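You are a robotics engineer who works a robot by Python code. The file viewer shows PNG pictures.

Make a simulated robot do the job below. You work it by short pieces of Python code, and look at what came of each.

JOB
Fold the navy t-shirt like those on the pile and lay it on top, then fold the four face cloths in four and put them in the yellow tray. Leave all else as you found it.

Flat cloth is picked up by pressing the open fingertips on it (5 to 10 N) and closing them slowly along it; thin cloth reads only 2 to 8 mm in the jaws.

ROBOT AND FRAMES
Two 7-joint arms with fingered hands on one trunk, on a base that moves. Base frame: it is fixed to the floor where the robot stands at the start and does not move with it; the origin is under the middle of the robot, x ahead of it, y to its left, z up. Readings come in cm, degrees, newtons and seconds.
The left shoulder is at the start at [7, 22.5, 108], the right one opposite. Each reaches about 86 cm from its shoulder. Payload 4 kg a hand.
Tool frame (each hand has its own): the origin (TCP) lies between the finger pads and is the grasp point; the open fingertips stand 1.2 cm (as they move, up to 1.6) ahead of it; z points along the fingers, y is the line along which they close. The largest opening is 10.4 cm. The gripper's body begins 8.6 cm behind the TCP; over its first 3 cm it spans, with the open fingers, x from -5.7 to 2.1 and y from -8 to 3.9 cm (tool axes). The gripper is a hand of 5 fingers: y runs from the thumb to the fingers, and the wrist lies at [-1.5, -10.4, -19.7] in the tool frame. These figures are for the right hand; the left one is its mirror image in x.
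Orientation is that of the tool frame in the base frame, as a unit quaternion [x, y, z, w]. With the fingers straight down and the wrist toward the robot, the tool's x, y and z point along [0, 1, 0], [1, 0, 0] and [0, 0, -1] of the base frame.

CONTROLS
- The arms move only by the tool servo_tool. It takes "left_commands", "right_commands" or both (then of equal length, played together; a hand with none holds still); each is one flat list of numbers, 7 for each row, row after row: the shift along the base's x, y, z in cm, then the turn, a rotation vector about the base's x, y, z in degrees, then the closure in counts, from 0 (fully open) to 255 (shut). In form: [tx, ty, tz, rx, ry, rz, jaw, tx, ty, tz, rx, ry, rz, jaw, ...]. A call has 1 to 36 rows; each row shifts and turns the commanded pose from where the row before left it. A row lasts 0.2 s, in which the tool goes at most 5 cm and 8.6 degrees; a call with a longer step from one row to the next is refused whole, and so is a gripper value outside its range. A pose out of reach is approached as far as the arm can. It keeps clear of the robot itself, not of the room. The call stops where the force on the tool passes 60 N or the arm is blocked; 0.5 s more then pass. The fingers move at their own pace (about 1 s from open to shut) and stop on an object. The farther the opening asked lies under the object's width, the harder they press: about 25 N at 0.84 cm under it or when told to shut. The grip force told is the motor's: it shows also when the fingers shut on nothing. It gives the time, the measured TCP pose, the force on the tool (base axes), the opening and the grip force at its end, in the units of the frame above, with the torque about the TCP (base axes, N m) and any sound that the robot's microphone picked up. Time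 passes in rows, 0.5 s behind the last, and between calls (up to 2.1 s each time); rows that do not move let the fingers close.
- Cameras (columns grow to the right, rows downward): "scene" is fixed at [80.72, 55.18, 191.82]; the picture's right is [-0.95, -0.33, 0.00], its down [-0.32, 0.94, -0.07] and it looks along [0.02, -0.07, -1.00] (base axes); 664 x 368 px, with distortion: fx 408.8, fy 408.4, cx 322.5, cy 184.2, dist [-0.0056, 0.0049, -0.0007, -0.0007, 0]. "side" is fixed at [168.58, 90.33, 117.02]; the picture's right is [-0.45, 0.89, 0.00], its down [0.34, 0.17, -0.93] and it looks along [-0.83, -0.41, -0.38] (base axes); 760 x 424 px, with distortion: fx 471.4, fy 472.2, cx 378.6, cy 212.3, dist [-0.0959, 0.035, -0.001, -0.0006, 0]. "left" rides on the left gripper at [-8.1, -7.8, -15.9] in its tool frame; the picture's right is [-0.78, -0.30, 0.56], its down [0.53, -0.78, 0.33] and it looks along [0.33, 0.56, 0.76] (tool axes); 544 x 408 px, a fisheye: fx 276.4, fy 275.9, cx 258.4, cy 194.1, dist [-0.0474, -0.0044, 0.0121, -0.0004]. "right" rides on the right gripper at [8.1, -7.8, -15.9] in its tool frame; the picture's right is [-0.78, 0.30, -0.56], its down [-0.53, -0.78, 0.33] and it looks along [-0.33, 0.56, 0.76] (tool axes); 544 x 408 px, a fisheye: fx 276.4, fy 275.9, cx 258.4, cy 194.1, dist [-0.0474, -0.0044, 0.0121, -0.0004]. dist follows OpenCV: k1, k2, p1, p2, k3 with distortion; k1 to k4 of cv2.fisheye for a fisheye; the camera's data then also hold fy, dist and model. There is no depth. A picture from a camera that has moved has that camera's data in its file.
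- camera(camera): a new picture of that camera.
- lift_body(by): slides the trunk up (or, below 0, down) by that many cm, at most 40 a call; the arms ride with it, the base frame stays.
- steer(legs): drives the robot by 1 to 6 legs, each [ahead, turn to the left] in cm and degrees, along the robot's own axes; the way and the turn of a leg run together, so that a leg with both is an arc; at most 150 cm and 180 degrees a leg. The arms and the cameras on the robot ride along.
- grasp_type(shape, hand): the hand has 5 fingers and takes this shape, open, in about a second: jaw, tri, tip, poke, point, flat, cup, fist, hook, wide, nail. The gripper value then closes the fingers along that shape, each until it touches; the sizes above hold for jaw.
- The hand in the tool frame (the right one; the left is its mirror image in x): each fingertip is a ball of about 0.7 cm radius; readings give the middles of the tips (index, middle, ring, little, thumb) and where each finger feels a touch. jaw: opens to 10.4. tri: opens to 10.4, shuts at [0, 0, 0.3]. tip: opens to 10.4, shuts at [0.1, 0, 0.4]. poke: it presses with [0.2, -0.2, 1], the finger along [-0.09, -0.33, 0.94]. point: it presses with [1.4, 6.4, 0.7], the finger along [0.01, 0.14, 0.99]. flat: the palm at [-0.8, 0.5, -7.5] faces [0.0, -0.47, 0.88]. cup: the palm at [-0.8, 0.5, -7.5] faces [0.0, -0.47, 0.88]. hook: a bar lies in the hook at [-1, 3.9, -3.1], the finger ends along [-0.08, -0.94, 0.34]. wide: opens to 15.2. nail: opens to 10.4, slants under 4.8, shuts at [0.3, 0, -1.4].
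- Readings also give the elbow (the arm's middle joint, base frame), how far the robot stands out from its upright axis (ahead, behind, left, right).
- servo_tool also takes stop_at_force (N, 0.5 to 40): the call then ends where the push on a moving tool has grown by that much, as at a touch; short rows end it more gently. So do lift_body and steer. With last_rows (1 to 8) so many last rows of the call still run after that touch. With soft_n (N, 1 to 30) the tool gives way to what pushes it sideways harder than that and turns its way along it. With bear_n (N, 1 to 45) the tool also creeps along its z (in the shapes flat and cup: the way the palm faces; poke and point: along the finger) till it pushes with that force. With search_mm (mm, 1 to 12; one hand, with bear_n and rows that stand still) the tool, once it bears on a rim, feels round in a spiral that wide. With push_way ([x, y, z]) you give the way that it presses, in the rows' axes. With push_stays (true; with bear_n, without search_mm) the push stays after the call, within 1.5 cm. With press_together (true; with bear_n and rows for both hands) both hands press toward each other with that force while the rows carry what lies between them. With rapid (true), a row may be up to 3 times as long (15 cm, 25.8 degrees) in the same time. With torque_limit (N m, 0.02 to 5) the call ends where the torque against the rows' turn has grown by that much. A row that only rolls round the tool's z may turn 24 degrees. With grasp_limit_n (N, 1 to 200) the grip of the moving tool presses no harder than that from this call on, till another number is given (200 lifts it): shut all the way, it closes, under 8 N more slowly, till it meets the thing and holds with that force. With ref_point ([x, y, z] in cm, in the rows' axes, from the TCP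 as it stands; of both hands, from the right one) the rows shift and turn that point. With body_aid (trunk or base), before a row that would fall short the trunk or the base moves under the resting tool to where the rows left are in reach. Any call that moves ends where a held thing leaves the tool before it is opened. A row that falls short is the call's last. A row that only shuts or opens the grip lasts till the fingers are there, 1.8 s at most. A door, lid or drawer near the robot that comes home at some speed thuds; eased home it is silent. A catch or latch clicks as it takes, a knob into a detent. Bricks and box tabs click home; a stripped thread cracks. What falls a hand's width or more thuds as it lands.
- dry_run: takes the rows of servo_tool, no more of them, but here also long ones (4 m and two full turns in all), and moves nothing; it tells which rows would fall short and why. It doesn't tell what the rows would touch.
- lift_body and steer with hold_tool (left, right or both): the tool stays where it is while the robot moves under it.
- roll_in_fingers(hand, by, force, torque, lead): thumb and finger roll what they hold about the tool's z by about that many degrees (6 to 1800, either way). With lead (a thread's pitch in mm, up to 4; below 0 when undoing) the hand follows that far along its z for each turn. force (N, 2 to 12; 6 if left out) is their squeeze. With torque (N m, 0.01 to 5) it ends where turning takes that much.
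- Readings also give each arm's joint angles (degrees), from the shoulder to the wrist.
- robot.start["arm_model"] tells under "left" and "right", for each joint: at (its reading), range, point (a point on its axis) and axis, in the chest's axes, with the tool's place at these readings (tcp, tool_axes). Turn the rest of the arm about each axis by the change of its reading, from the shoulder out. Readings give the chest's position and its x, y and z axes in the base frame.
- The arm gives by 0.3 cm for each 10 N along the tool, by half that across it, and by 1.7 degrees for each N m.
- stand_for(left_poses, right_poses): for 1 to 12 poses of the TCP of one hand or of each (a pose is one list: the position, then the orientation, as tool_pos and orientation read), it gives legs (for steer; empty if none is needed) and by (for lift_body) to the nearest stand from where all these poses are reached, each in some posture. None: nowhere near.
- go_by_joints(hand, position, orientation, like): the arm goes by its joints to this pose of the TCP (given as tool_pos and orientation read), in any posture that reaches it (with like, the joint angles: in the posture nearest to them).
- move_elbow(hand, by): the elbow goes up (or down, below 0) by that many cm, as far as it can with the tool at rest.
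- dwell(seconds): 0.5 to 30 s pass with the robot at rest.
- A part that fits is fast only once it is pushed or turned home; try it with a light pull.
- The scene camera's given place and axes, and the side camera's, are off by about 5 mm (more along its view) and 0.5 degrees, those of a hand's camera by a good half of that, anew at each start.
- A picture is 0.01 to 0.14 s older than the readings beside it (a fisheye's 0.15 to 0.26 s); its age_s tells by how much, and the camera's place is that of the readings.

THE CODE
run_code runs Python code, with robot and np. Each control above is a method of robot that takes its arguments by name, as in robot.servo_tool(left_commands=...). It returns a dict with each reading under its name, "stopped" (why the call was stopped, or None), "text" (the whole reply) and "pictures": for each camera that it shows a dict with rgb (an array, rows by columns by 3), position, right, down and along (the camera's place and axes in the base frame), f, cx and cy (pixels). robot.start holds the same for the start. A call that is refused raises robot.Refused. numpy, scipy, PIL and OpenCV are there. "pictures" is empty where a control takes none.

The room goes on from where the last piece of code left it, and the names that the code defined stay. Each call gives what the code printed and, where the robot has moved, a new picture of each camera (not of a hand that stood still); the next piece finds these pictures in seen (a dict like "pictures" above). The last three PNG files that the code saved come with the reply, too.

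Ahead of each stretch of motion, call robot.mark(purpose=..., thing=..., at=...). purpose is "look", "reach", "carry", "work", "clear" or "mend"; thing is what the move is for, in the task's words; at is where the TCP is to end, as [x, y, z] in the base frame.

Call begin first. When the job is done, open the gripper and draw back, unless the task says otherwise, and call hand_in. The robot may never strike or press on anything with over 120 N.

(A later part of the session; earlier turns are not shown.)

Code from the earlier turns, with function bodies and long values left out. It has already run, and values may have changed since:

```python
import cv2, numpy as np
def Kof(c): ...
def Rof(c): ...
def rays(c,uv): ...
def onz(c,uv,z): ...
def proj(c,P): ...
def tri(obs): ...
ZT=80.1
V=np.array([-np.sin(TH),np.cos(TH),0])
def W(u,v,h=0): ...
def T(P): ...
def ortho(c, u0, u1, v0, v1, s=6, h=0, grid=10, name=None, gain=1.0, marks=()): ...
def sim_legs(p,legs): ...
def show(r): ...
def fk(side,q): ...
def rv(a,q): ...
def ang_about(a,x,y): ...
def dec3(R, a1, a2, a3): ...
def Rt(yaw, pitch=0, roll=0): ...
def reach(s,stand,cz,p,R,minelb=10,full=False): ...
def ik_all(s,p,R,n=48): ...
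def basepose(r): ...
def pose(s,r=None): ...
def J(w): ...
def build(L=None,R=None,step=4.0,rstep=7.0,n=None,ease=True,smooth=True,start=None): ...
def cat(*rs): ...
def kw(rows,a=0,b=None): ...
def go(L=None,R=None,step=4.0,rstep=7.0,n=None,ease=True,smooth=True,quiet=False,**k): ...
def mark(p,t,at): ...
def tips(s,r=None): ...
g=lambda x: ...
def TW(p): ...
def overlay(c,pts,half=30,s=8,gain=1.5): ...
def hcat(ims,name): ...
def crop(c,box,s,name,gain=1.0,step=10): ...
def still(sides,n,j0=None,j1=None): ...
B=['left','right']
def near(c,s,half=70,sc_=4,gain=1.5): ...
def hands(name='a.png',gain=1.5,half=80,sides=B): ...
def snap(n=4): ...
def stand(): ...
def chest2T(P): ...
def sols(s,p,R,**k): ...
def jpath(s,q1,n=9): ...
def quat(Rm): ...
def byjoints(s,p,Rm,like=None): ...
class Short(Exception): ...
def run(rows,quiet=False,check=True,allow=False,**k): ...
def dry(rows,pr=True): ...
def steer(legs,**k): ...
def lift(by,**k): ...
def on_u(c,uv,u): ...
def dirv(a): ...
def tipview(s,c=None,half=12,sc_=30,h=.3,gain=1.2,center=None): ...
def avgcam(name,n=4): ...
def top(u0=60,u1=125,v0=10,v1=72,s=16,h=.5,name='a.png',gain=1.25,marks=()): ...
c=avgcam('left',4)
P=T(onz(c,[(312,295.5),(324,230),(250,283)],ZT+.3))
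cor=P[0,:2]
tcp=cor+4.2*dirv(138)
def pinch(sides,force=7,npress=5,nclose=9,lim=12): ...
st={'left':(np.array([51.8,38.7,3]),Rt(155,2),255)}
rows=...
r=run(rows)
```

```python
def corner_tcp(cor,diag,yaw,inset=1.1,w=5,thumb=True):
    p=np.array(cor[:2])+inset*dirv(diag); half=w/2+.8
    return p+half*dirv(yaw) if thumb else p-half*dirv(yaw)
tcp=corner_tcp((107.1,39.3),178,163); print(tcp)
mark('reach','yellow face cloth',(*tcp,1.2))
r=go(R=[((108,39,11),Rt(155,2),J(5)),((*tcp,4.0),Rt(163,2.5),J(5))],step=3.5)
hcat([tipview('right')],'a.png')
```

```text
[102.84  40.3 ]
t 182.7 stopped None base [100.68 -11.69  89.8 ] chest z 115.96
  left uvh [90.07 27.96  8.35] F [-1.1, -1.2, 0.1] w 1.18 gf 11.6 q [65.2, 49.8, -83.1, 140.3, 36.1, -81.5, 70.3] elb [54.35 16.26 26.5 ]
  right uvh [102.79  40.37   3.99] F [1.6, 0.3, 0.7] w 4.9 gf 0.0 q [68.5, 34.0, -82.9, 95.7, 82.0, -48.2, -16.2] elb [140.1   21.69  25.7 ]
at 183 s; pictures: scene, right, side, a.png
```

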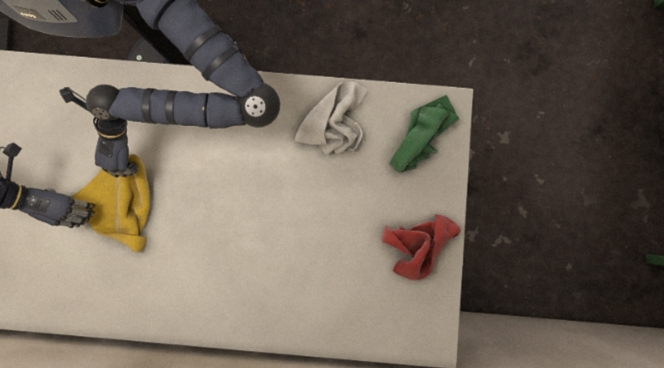

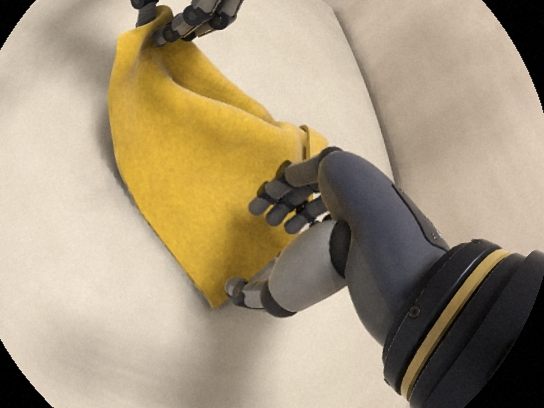

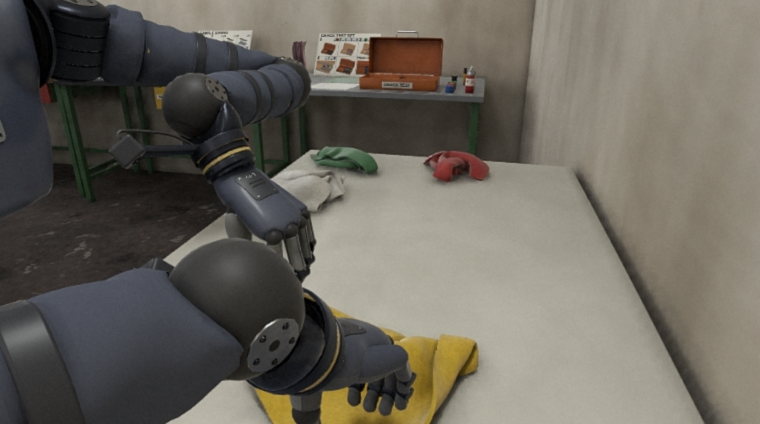

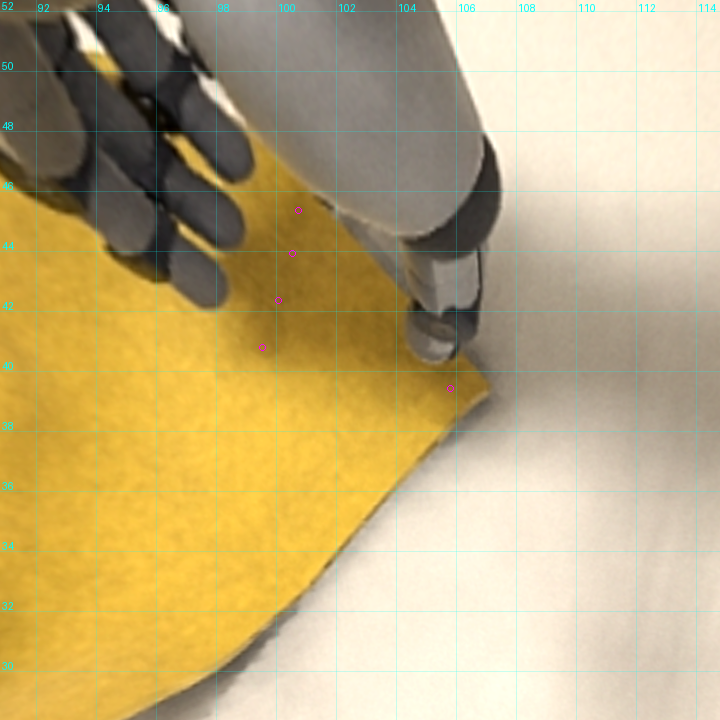

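```python
mark('reach','yellow face cloth',(102.9,40.3,1.2))
r=go(R=[((102.9,40.3,1.8),Rt(163,2.5))],step=2,quiet=True)
r=pinch(['right'],force=8,npress=5,nclose=9); print(r['right_fingertips'])
mark('work','yellow face cloth',(91.5,47,31))
r=go(L=[((90,28.5,9),Rt(68)),((90.5,38,18),Rt(60)),((91.5,47,31),Rt(55,5))],R=[((103,40.4,3.2),Rt(162,2)),((106.5,44,17),Rt(138)),((109.5,47,31),Rt(120,5))],step=2.5)
C=snap(3)
```

```text
t 189.2 stopped None base [100.69 -11.77  89.8 ] chest z 115.96
  left uvh [90.08 27.9   8.38] F [0.0, -0.8, -0.3] w 1.18 gf 11.9 q [65.2, 49.8, -83.1, 140.3, 36.1, -81.5, 70.3] elb [54.35 16.26 26.5 ]
  right uvh [102.69  40.31   1.08] F [1.0, 1.0, 8.1] w 1.46 gf 11.9 q [65.2, 33.2, -83.2, 93.1, 81.5, -45.6, -19.5] elb [139.69  21.28  24.  ]
[[0.65, 1.23, 0.28], [-1.12, 1.32, 0.37], [-2.74, 0.96, 0.0], [-4.35, 1.27, -1.22], [0.08, -0.57, -0.02]]
t 192.7 stopped None base [100.69 -11.69  89.8 ] chest z 116.19
  left uvh [91.47 47.03 30.95] F [-0.2, 0.5, 0.1] w 1.18 gf 12.0 q [91.2, 38.5, -67.4, 98.3, 76.8, -74.3, 24.8] elb [59.19 22.36 37.4 ]
  right uvh [109.69  46.93  30.5 ] F [1.1, -0.4, 0.1] w 0.98 gf 12.2 q [94.4, 37.7, -72.2, 99.1, 75.0, -74.3, 32.6] elb [142.    22.25  38.8 ]
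at 196 s; pictures: scene, right, left, side
```

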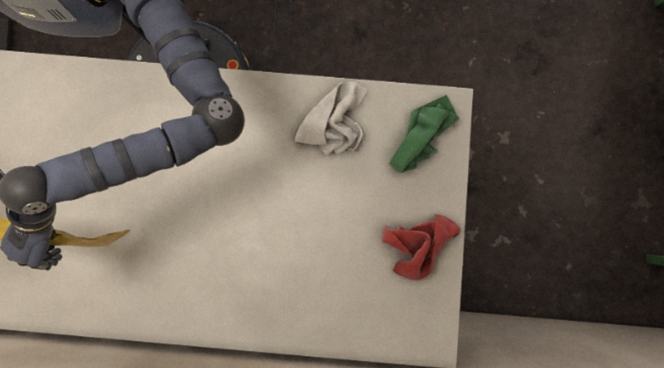

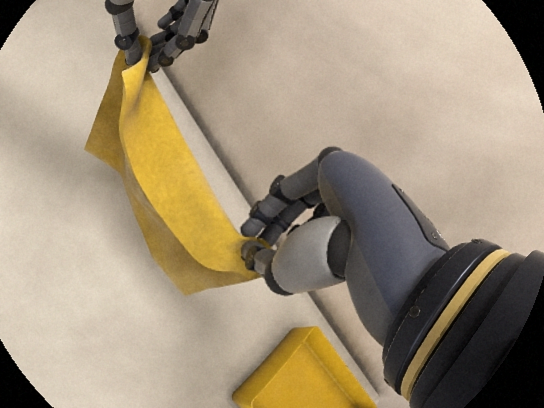

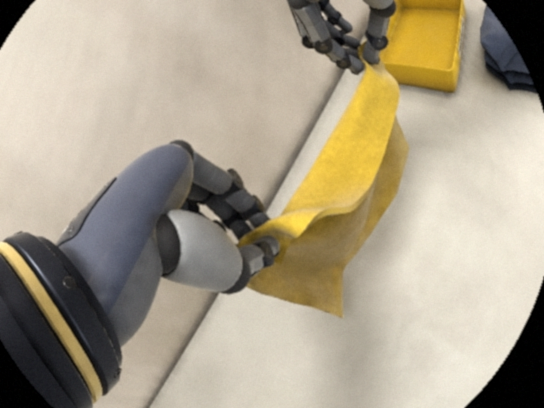

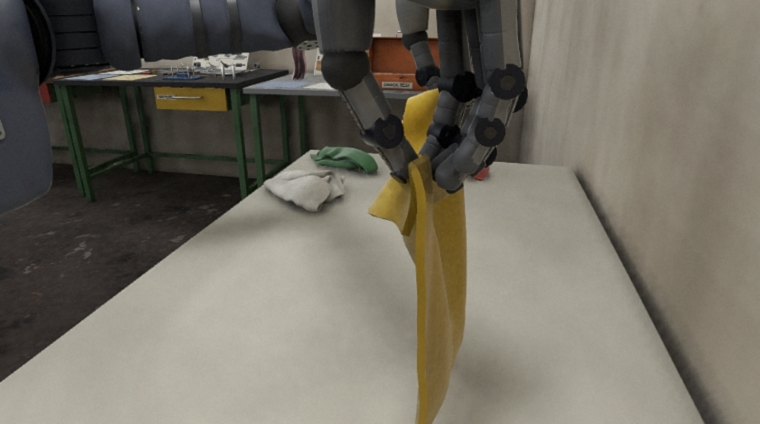

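```python
X1,e=tri([(C['left'],(342,317)),(C['right'],(85,148)),(C['scene'],(130,230))]); print(T(X1),e)
X2,e=tri([(C['left'],(408,146)),(C['right'],(186,295))]); print(T(X2),e,np.linalg.norm(X1-X2))
hcat([crop(C['left'],(220,30,430,330),3,None,1.1),crop(C['right'],(70,20,290,310),3,None,1.1)],'a.png')
print(tips('left'),tips('right'))
```

```text
[86.37 46.05  8.32] [0.31, 0.46, 0.18]
[112.39  47.38  11.63] [0.2, 0.2] 26.272286356168436
[[92.67 47.81 30.73]
 [91.22 48.63 30.75]
 [89.69 49.36 31.03]
 [88.48 50.2  32.24]
 [91.47 46.5  30.79]] [[108.6   47.54  30.22]
 [110.08  48.52  30.22]
 [111.68  48.92  30.53]
 [113.07  49.76  31.71]
 [110.    46.62  30.37]]
at 196 s; pictures: a.png
```

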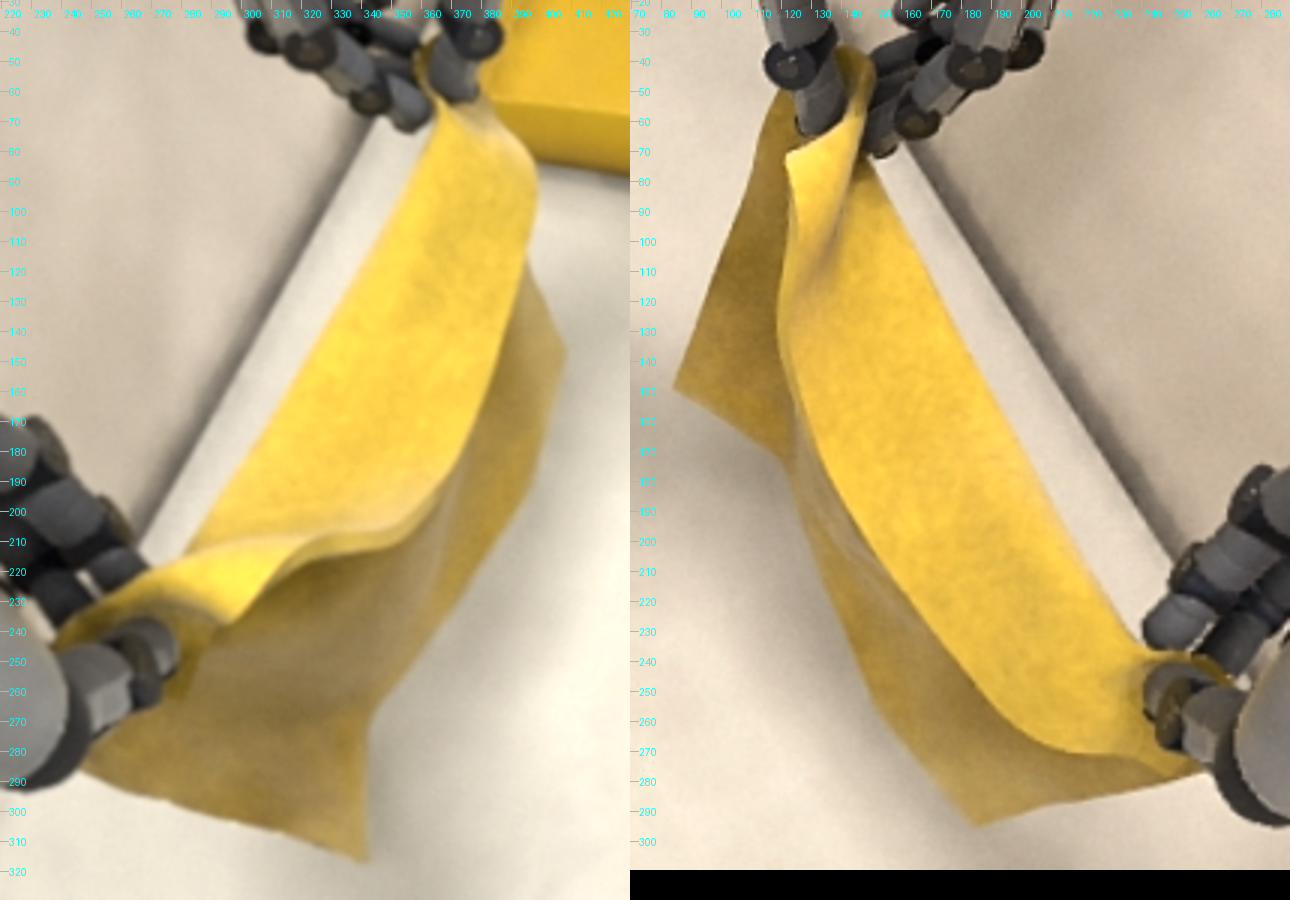

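```python
def two(pts,sep,uc=100.5,yl=55,yr=120):
    L=[((uc-sep/2,v,h),Rt(yl,p)) for v,h,p in pts]; R=[((uc+sep/2,v,h),Rt(yr,p)) for v,h,p in pts]; return dict(L=L,R=R)
mark('work','yellow face cloth',(91.2,50,9))
r=go(**two([(36,26.5,5),(35.5,23.5,3),(39,20.5,0),(51,9.5,0)],18.6),step=2.2)
C=snap(3)
a=ortho(C['left'],80,122,25,60,s=14,h=.3,grid=5,gain=1.1); b=ortho(C['right'],80,122,25,60,s=14,h=.3,grid=5,gain=1.1); hcat([a,b],'a.png')
```

```text
t 200.5 stopped None base [100.71 -11.7   89.8 ] chest z 116.08
  left uvh [91.19 51.01  9.49] F [-0.5, -0.6, -1.0] w 1.18 gf 12.0 q [73.6, 34.9, -77.4, 88.0, 64.9, -57.6, 19.5] elb [61.01 22.62 28.4 ]
  right uvh [109.87  50.98   9.4 ] F [0.4, 0.2, 1.0] w 0.98 gf 12.4 q [77.0, 34.3, -83.0, 89.0, 62.2, -56.1, 29.2] elb [140.3   22.88  29.8 ]
at 201 s; pictures: scene, right, left, side, a.png
```

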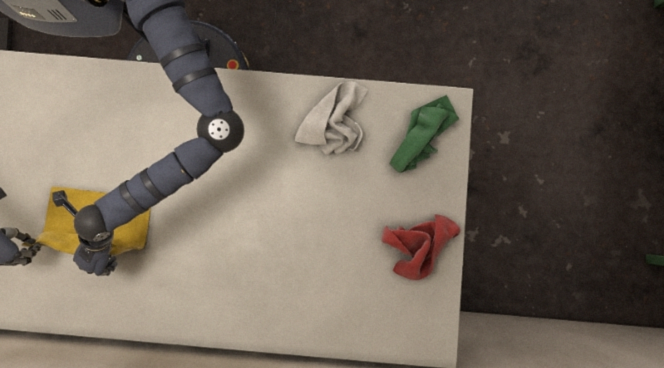

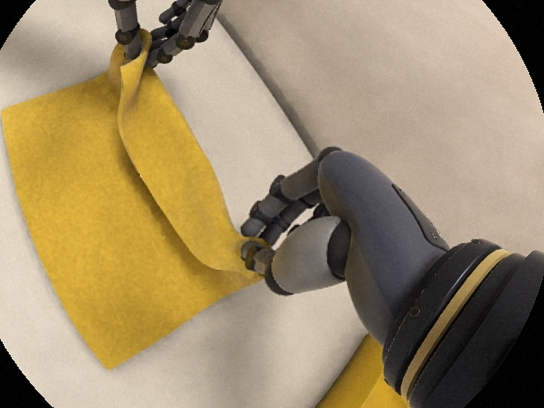

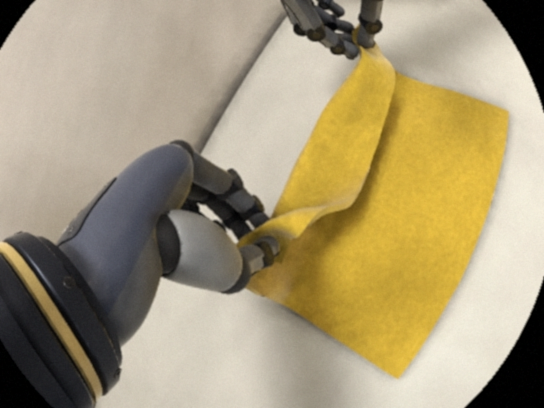

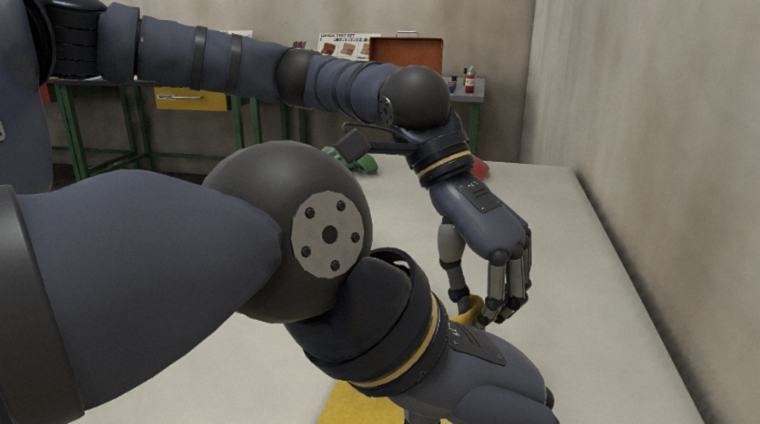

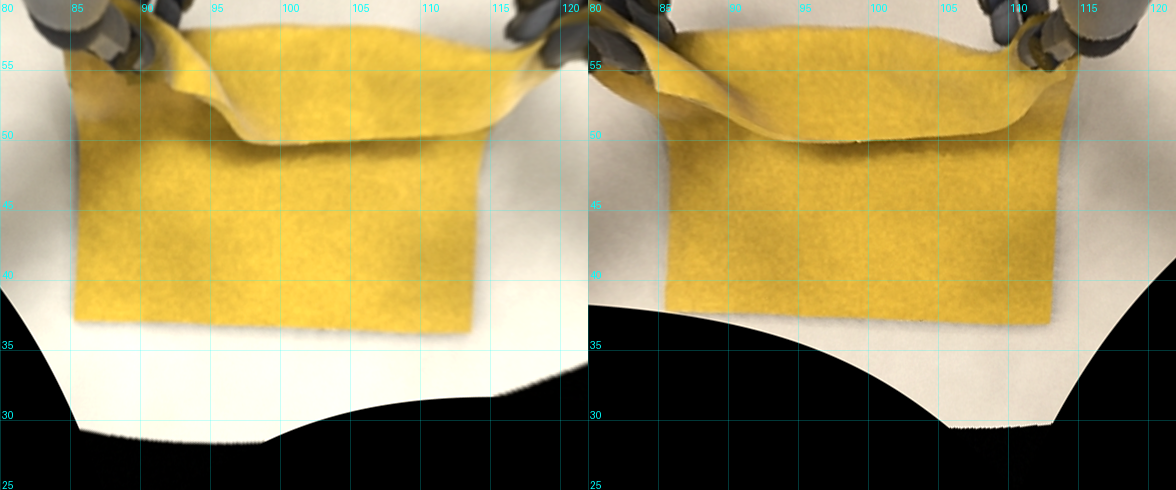

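```python
mark('work','yellow face cloth',(90.7,42.3,2.3))
r=go(**two([(47.5,8.3,6),(43.6,4.6,12),(42.3,2.3,15)],18.6,uc=100.0),step=1.6)
C=snap(3)
a=ortho(C['left'],80,122,25,60,s=14,h=.6,grid=5,gain=1.1); b=ortho(C['right'],80,122,25,60,s=14,h=.6,grid=5,gain=1.1); hcat([a,b],'a.png')
```

```text
t 203.3 stopped None base [100.68 -11.71  89.8 ] chest z 116.13
  left uvh [90.68 42.28  2.32] F [-0.1, -0.2, 0.7] w 1.2 gf 12.3 q [52.5, 48.9, -76.0, 111.4, 29.8, -40.5, 42.3] elb [54.73 14.1  22.3 ]
  right uvh [109.23  42.33   2.41] F [1.5, -0.3, 1.4] w 0.98 gf 12.9 q [56.4, 45.5, -81.2, 112.1, 22.7, -46.0, 54.3] elb [145.49  15.69  22.7 ]
at 203 s; pictures: scene, right, left, side, a.png
```

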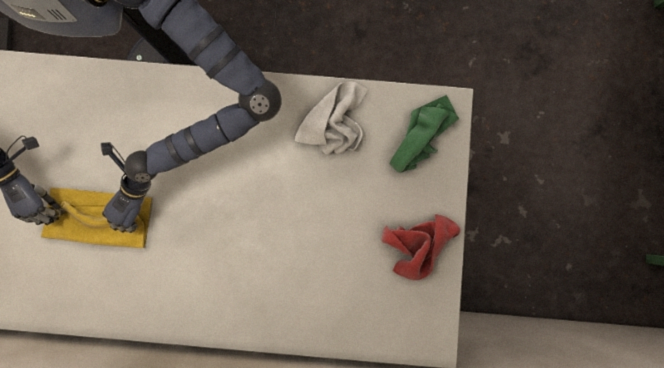

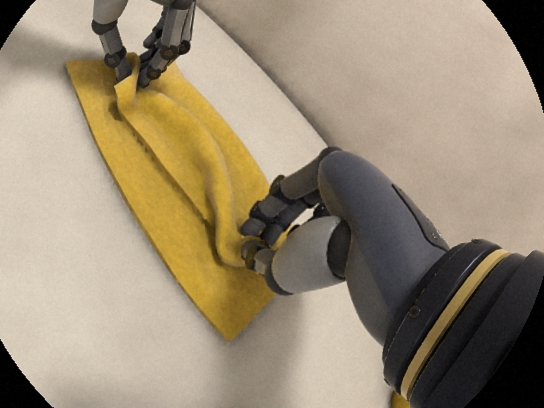

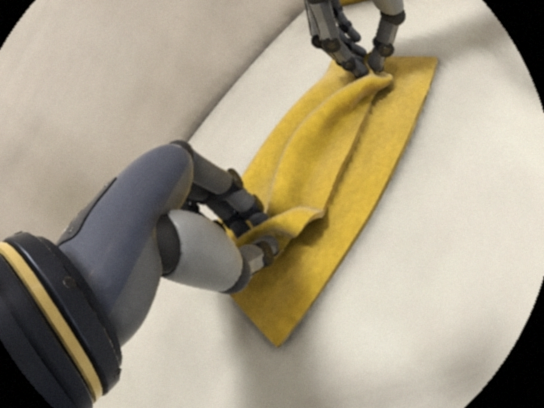

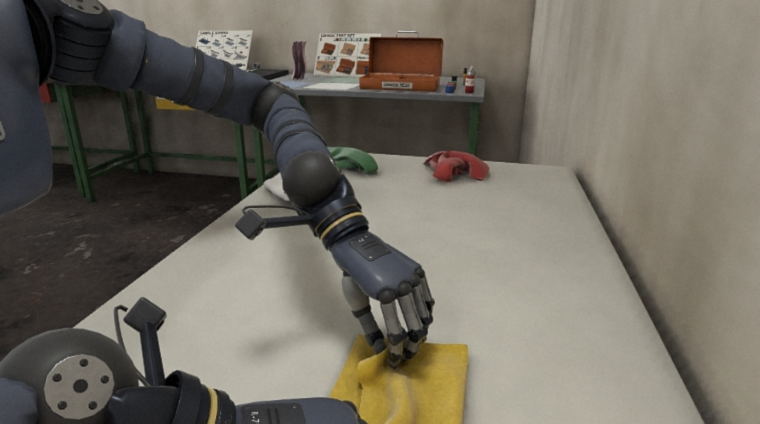

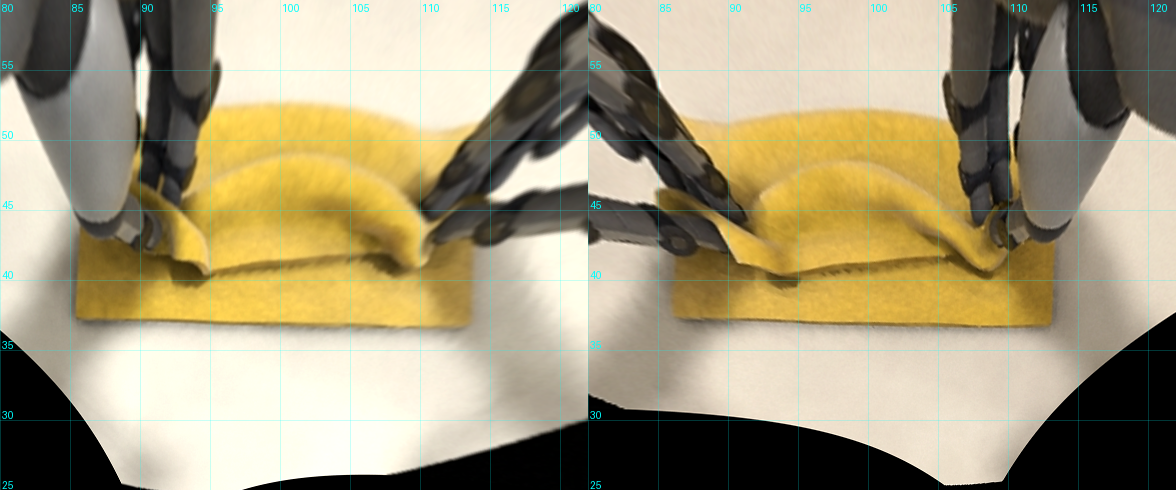

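```python
print('fold edge',T(onz(C['side'],[(467,347),(463,420)],ZT+.8)))
def release2(yl=55,yr=120,w=5.0,p=6,dh=0.1):
    pl,pr=pose('left')[0],pose('right')[0]; d=(w-1)/2
    a=pl+np.r_[-d*dirv(yl),dh]; b=pr+np.r_[-d*dirv(yr),dh]
    go(L=[(a,Rt(yl,p),J(w))],R=[(b,Rt(yr,p),J(w))],n=5,ease=False,quiet=True); return a,b
mark('clear','yellow face cloth',(80,38,14))
a,b=release2()
r=go(L=[(a+[0,0,4],),((78,38,15),Rt(80,0))],R=[(b+[0,0,4],),((113,41,13),Rt(145,0))])
top(75,125,25,65,s=20)
```

```text
fold edge [[85.38 50.84  0.8 ]
 [96.92 51.03  0.8 ]]
t 206.9 stopped None base [100.69 -11.71  89.8 ] chest z 116.13
  left uvh [77.96 38.06 15.02] F [0.1, -1.1, -0.2] w 4.85 gf 0.1 q [69.6, 64.6, -69.0, 125.6, 55.8, -73.0, 51.7] elb [49.29 10.53 31.2 ]
  right uvh [113.02  40.95  13.  ] F [0.3, 1.7, 0.9] w 4.85 gf 0.0 q [79.6, 50.1, -82.8, 107.6, 82.2, -54.0, 1.8] elb [147.39  17.48  32.2 ]
at 207 s; pictures: scene, right, left, side, a.png
```

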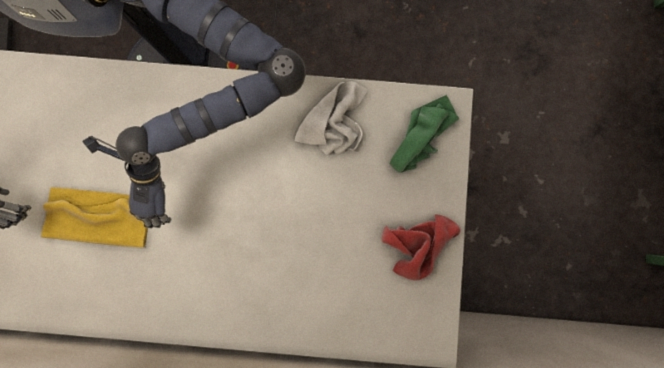

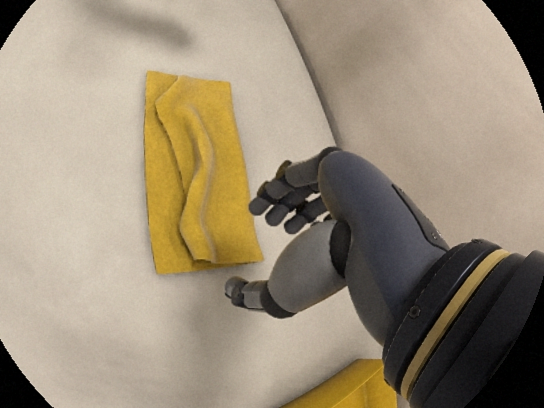

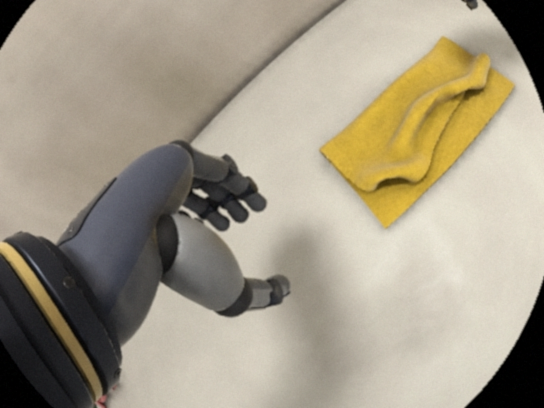

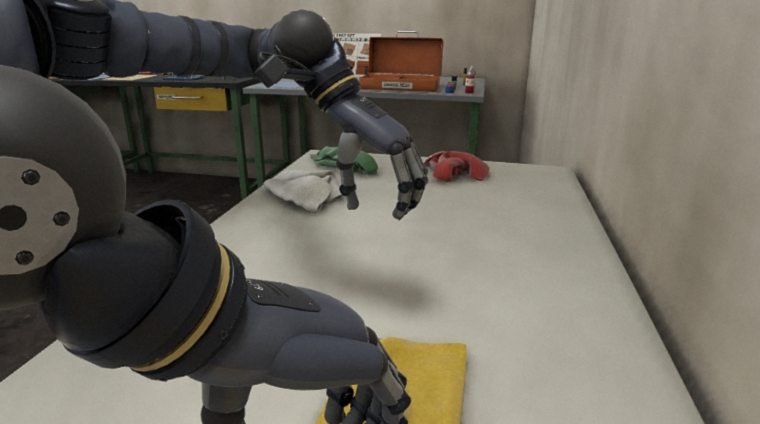

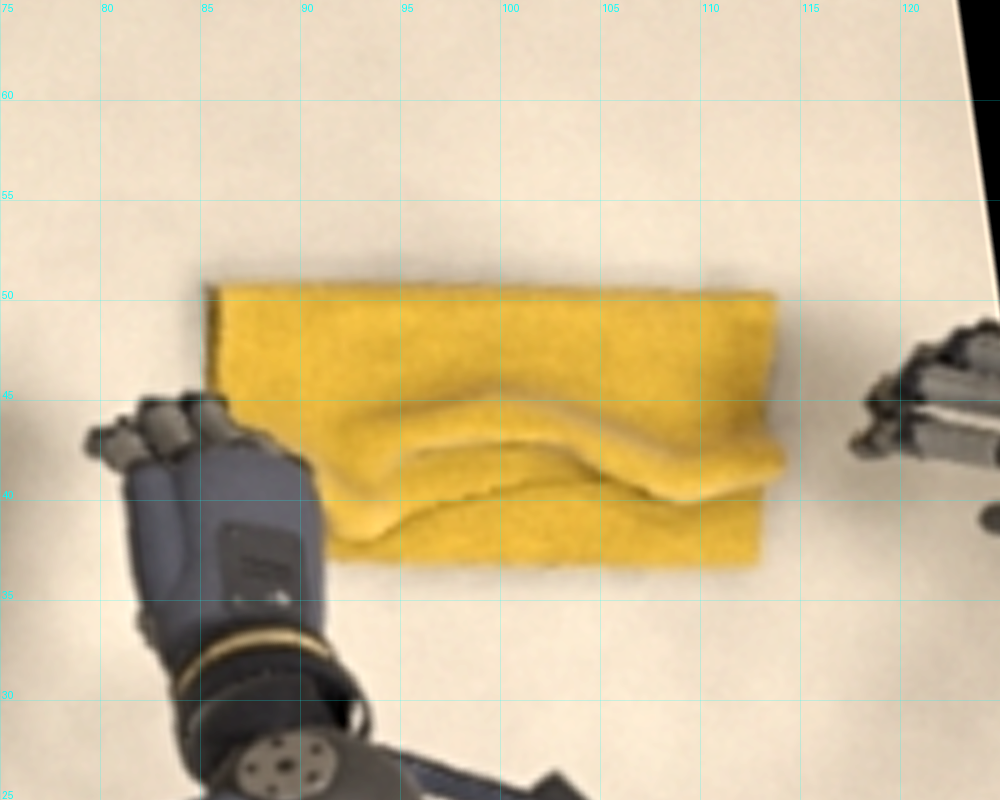

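```python
C=snap(4)
hcat([crop(C['left'],(310,25,525,235),3,None,1.1),crop(C['right'],(130,60,280,285),3,None,1.2)],'a.png')
for n,a,b in [('BL',(386,228),(147,71)),('BR',(515,87),(157,274)),('FL',(320,151),(229,81)),('FR',(443,37),(263,261))]:
    X,e=tri([(C['left'],a),(C['right'],b)]); print(n,T(X),e)
```

```text
BL [85.62 37.25  0.11] [0.15, 0.15]
BR [113.36  36.74   0.43] [0.33, 0.33]
FL [85.82 50.44  1.45] [0.12, 0.12]
FR [113.64  50.09   1.28] [0.11, 0.11]
at 207 s; pictures: a.png
```

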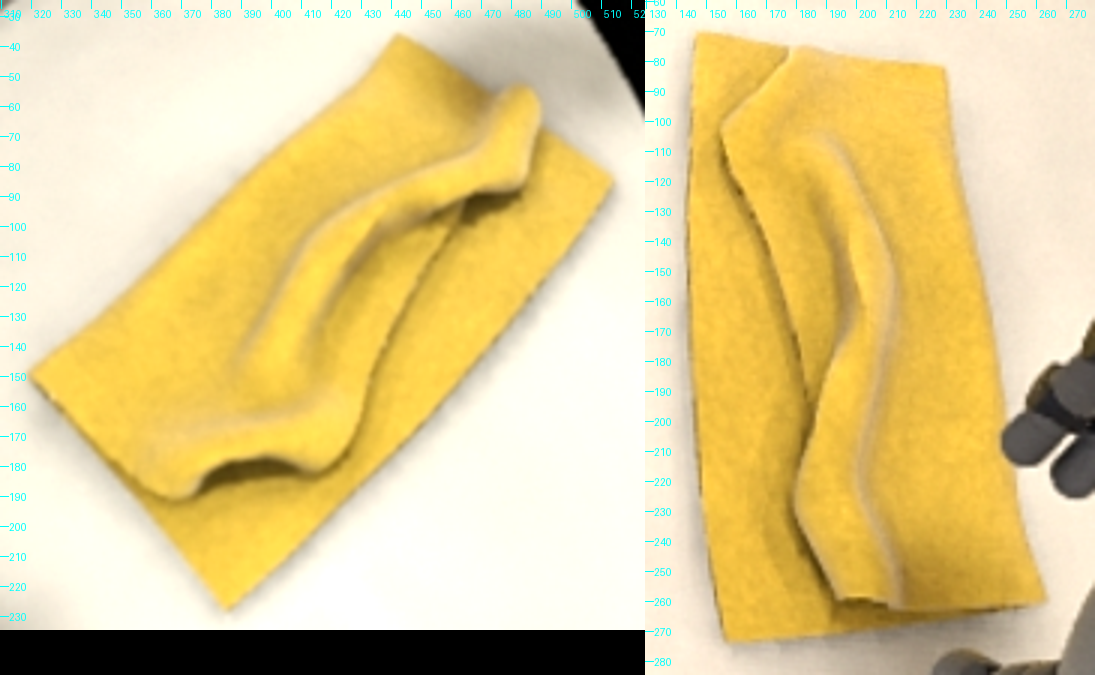

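```python
mark('mend','yellow face cloth',(90.3,48.6,1.2))
r=go(L=[((88.5,47.5,7),Rt(78,-1),J(4.5)),((90.3,48.7,2.0),Rt(78,-1))],R=[((109.5,47.5,7),Rt(104,-1),J(4.5)),((109,48.4,2.0),Rt(102,-1))],step=3,quiet=True)
r=pinch(B,force=7,npress=6,nclose=8)
hands(gain=1.1)
```

```text
t 213.6 stopped None base [100.69 -11.91  89.8 ] chest z 116.16
  left uvh [90.35 48.58  1.27] F [3.1, -1.9, 7.0] w 1.42 gf 12.2 q [63.1, 33.6, -78.6, 92.5, 39.9, -63.1, 52.7] elb [61.66 21.12 23.5 ]
  right uvh [108.94  48.32   1.27] F [-0.2, -0.8, 7.5] w 1.56 gf 12.0 q [70.0, 31.0, -88.5, 91.8, 41.8, -60.5, 60.0] elb [138.6   22.69  26.1 ]
at 214 s; pictures: scene, right, left, side, a.png
```

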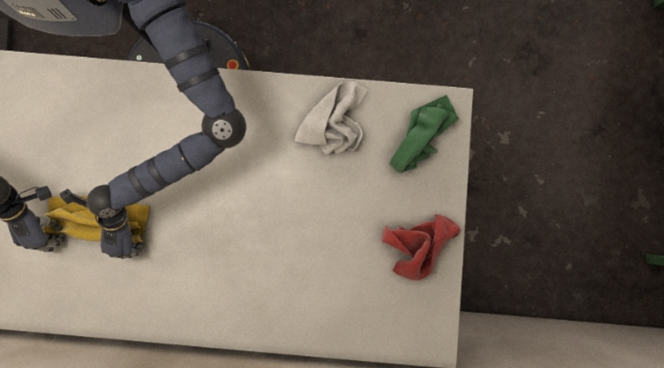

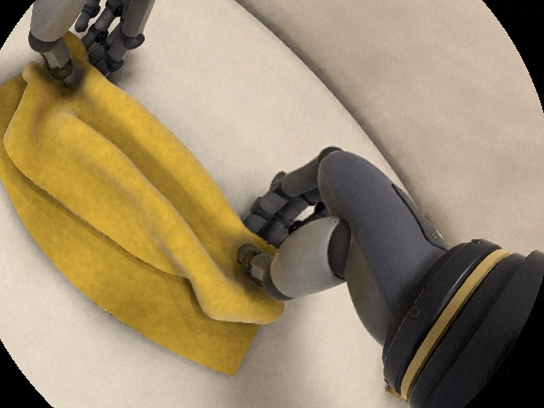

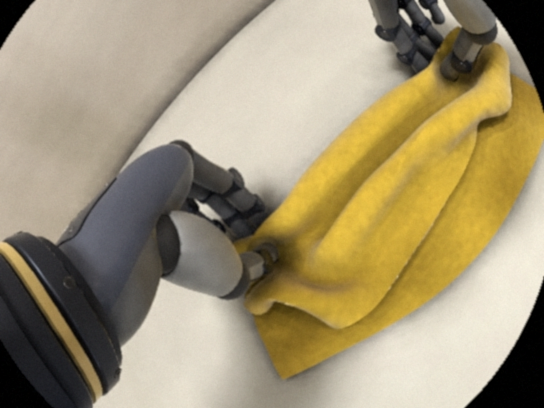

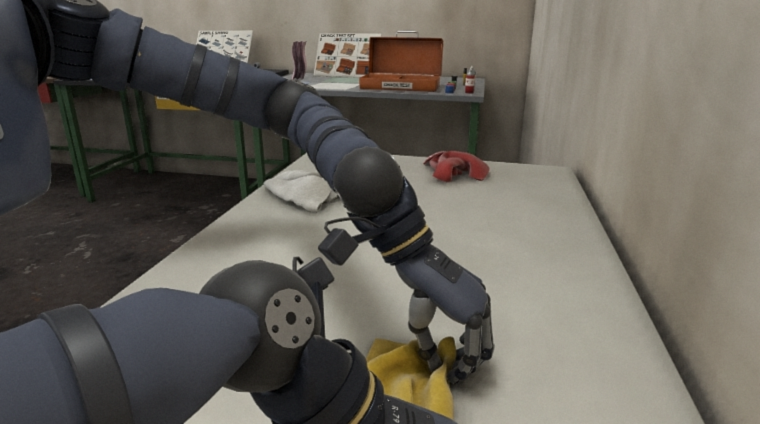

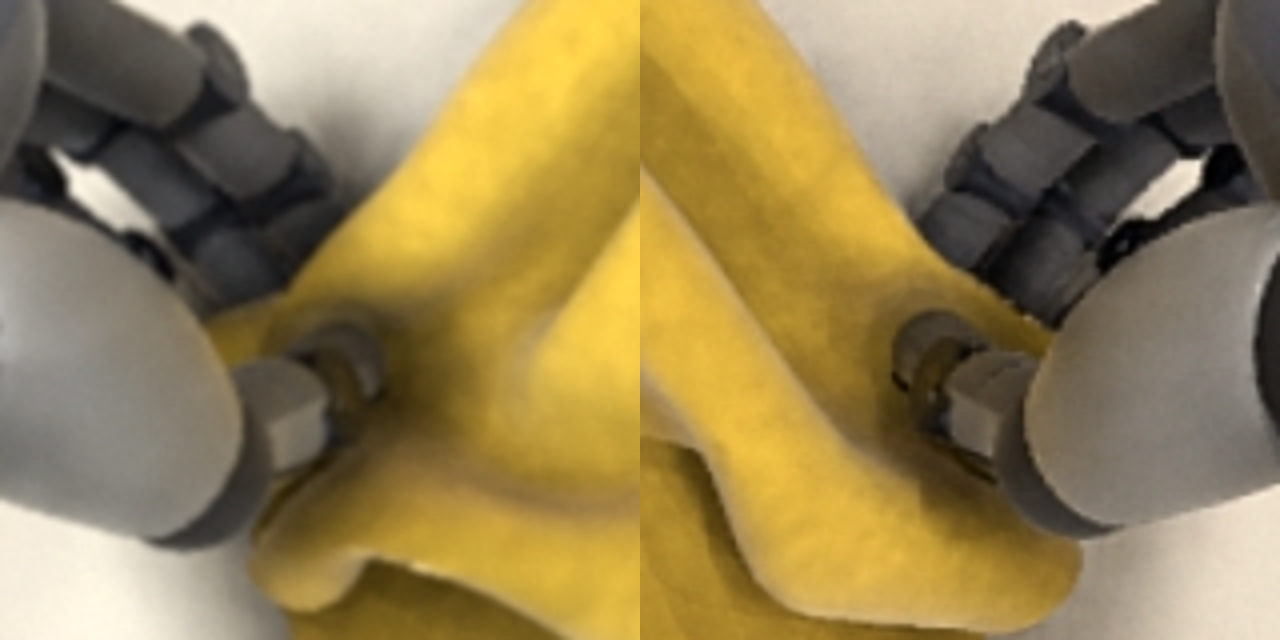

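```python
mark('mend','yellow face cloth',(90.3,50,16))
r=go(L=[((90.3,48.7,3.3),),((90.2,50,16),Rt(76,0))],R=[((109,48.5,3.3),),((109.1,50,16),Rt(104,0))],step=2)
C=snap(3)
hcat([crop(C['left'],(200,20,544,380),2,None,1.1),crop(C['right'],(0,20,320,380),2,None,1.2)],'a.png')
```

```text
t 215.9 stopped None base [100.7 -11.7  89.8] chest z 116.09
  left uvh [90.18 50.05 15.57] F [0.9, -0.9, 0.3] w 1.32 gf 11.8 q [75.9, 34.6, -71.8, 96.4, 53.3, -75.0, 46.5] elb [61.09 22.91 29.7 ]
  right uvh [109.14  50.07  15.61] F [0.8, -1.3, 0.0] w 1.44 gf 11.8 q [83.1, 32.3, -81.6, 94.9, 56.5, -70.9, 51.4] elb [139.33  23.95  32.8 ]
at 217 s; pictures: scene, right, left, side, a.png
```

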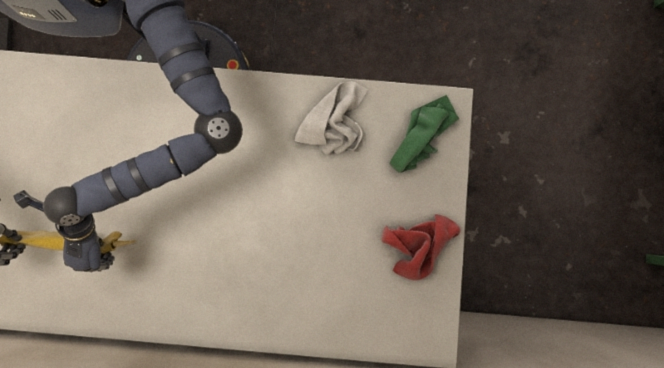

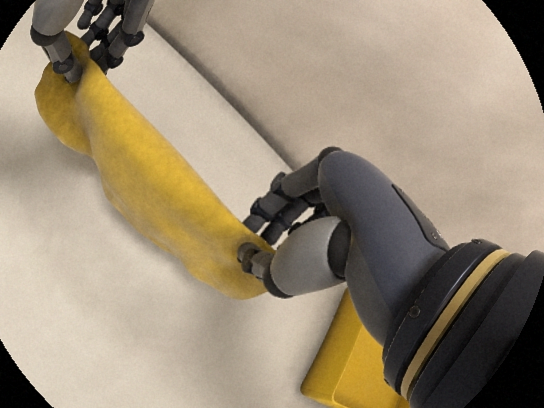

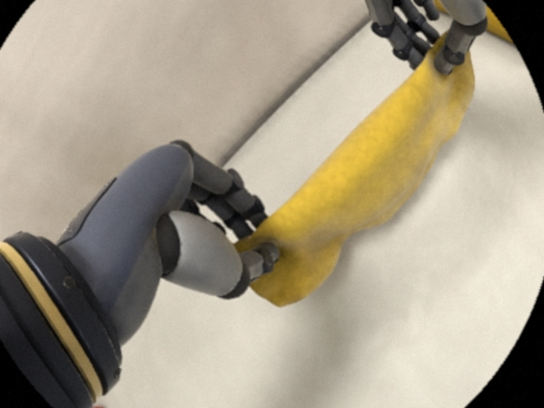

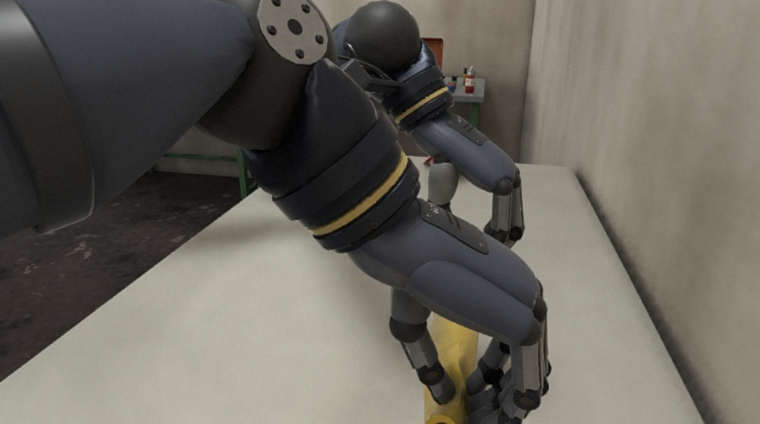

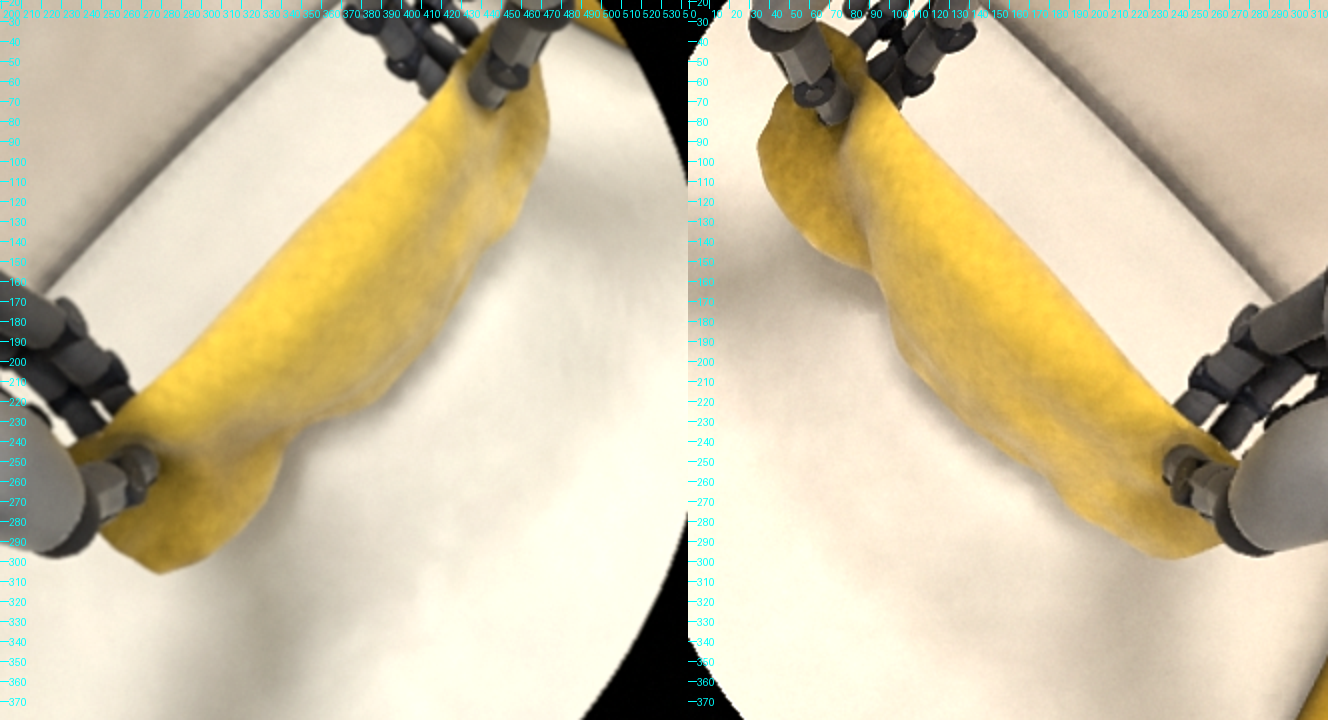

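```python
c1=avgcam('scene',12); c2=avgcam('side',8)
hcat([crop(c1,(0,205,150,275),7,None,1.3),crop(c2,(405,305,495,424),4,None,1.4)],'a.png')
print(T(C['left']['position']),T(C['right']['position']))
print(T(onz(c1,[(135,241)],ZT+3)),T(onz(c1,[(117,234)],ZT+7)))
def on_v(c,uv,v):
    r_=rays(c,uv); p=np.array(c['position']); t=(v-T(p)[1])/(r_@V); return T(p+r_*t[:,None])
X,e=tri([(C['left'],(279,307)),(C['right'],(35,95)),(c1,(117,233))]); print(T(X),e)
```

```text
[96.16 40.66 31.63] [102.95  40.59  31.44]
[[87.08 49.07  3.  ]] [[90.07 47.28  7.  ]]
[87.44 46.58 12.21] [0.32, 0.28, 0.08]
at 217 s; pictures: a.png
```

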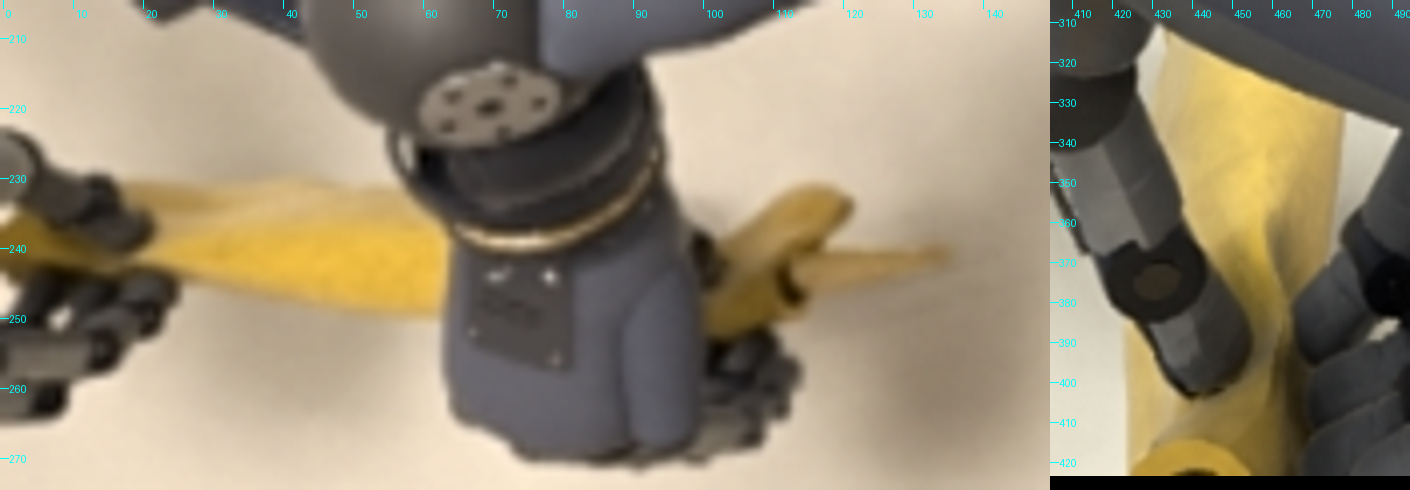

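```python
mark('mend','yellow face cloth',(90.2,52,2.2))
r=go(**two([(41.5,15,0),(41,13.5,0),(43.5,11,-3),(52,2.3,-12)],18.9,uc=99.65,yl=76,yr=104),step=1.8,quiet=True)
def release2(yl,yr,w=4.5,p=0,dh=0.3,side=-1):
    pl,pr=pose('left')[0],pose('right')[0]; d=side*(w-1.3)/2
    a=pl+np.r_[d*dirv(yl),dh]; b=pr+np.r_[d*dirv(yr),dh]
    go(L=[(a,Rt(yl,p),J(w))],R=[(b,Rt(yr,p),J(w))],n=5,ease=False,quiet=True); return a,b
mark('clear','yellow face cloth',(74,42,15))
a,b=release2(76,104,w=4.2,p=-5,dh=.3,side=1)
r=go(L=[(a+[0,0,4],),((74,42,15),Rt(85,0))],R=[(b+[0,0,4],),((113,46,13),Rt(145,0),J(5))])
top(75,125,25,65,s=20)
```

```text
t 224.0 stopped None base [100.68 -11.7   89.8 ] chest z 116.06
  left uvh [74.03 41.91 14.97] F [-0.7, -1.0, -0.3] w 4.18 gf 0.0 q [70.6, 65.1, -69.2, 117.0, 57.3, -70.4, 48.4] elb [49.14 10.36 31.5 ]
  right uvh [112.93  45.97  13.03] F [0.7, 0.6, 0.1] w 4.87 gf 0.0 q [77.5, 43.9, -78.1, 95.1, 85.2, -57.1, -6.2] elb [144.78  19.79  30.9 ]
at 224 s; pictures: scene, right, left, side, a.png
```

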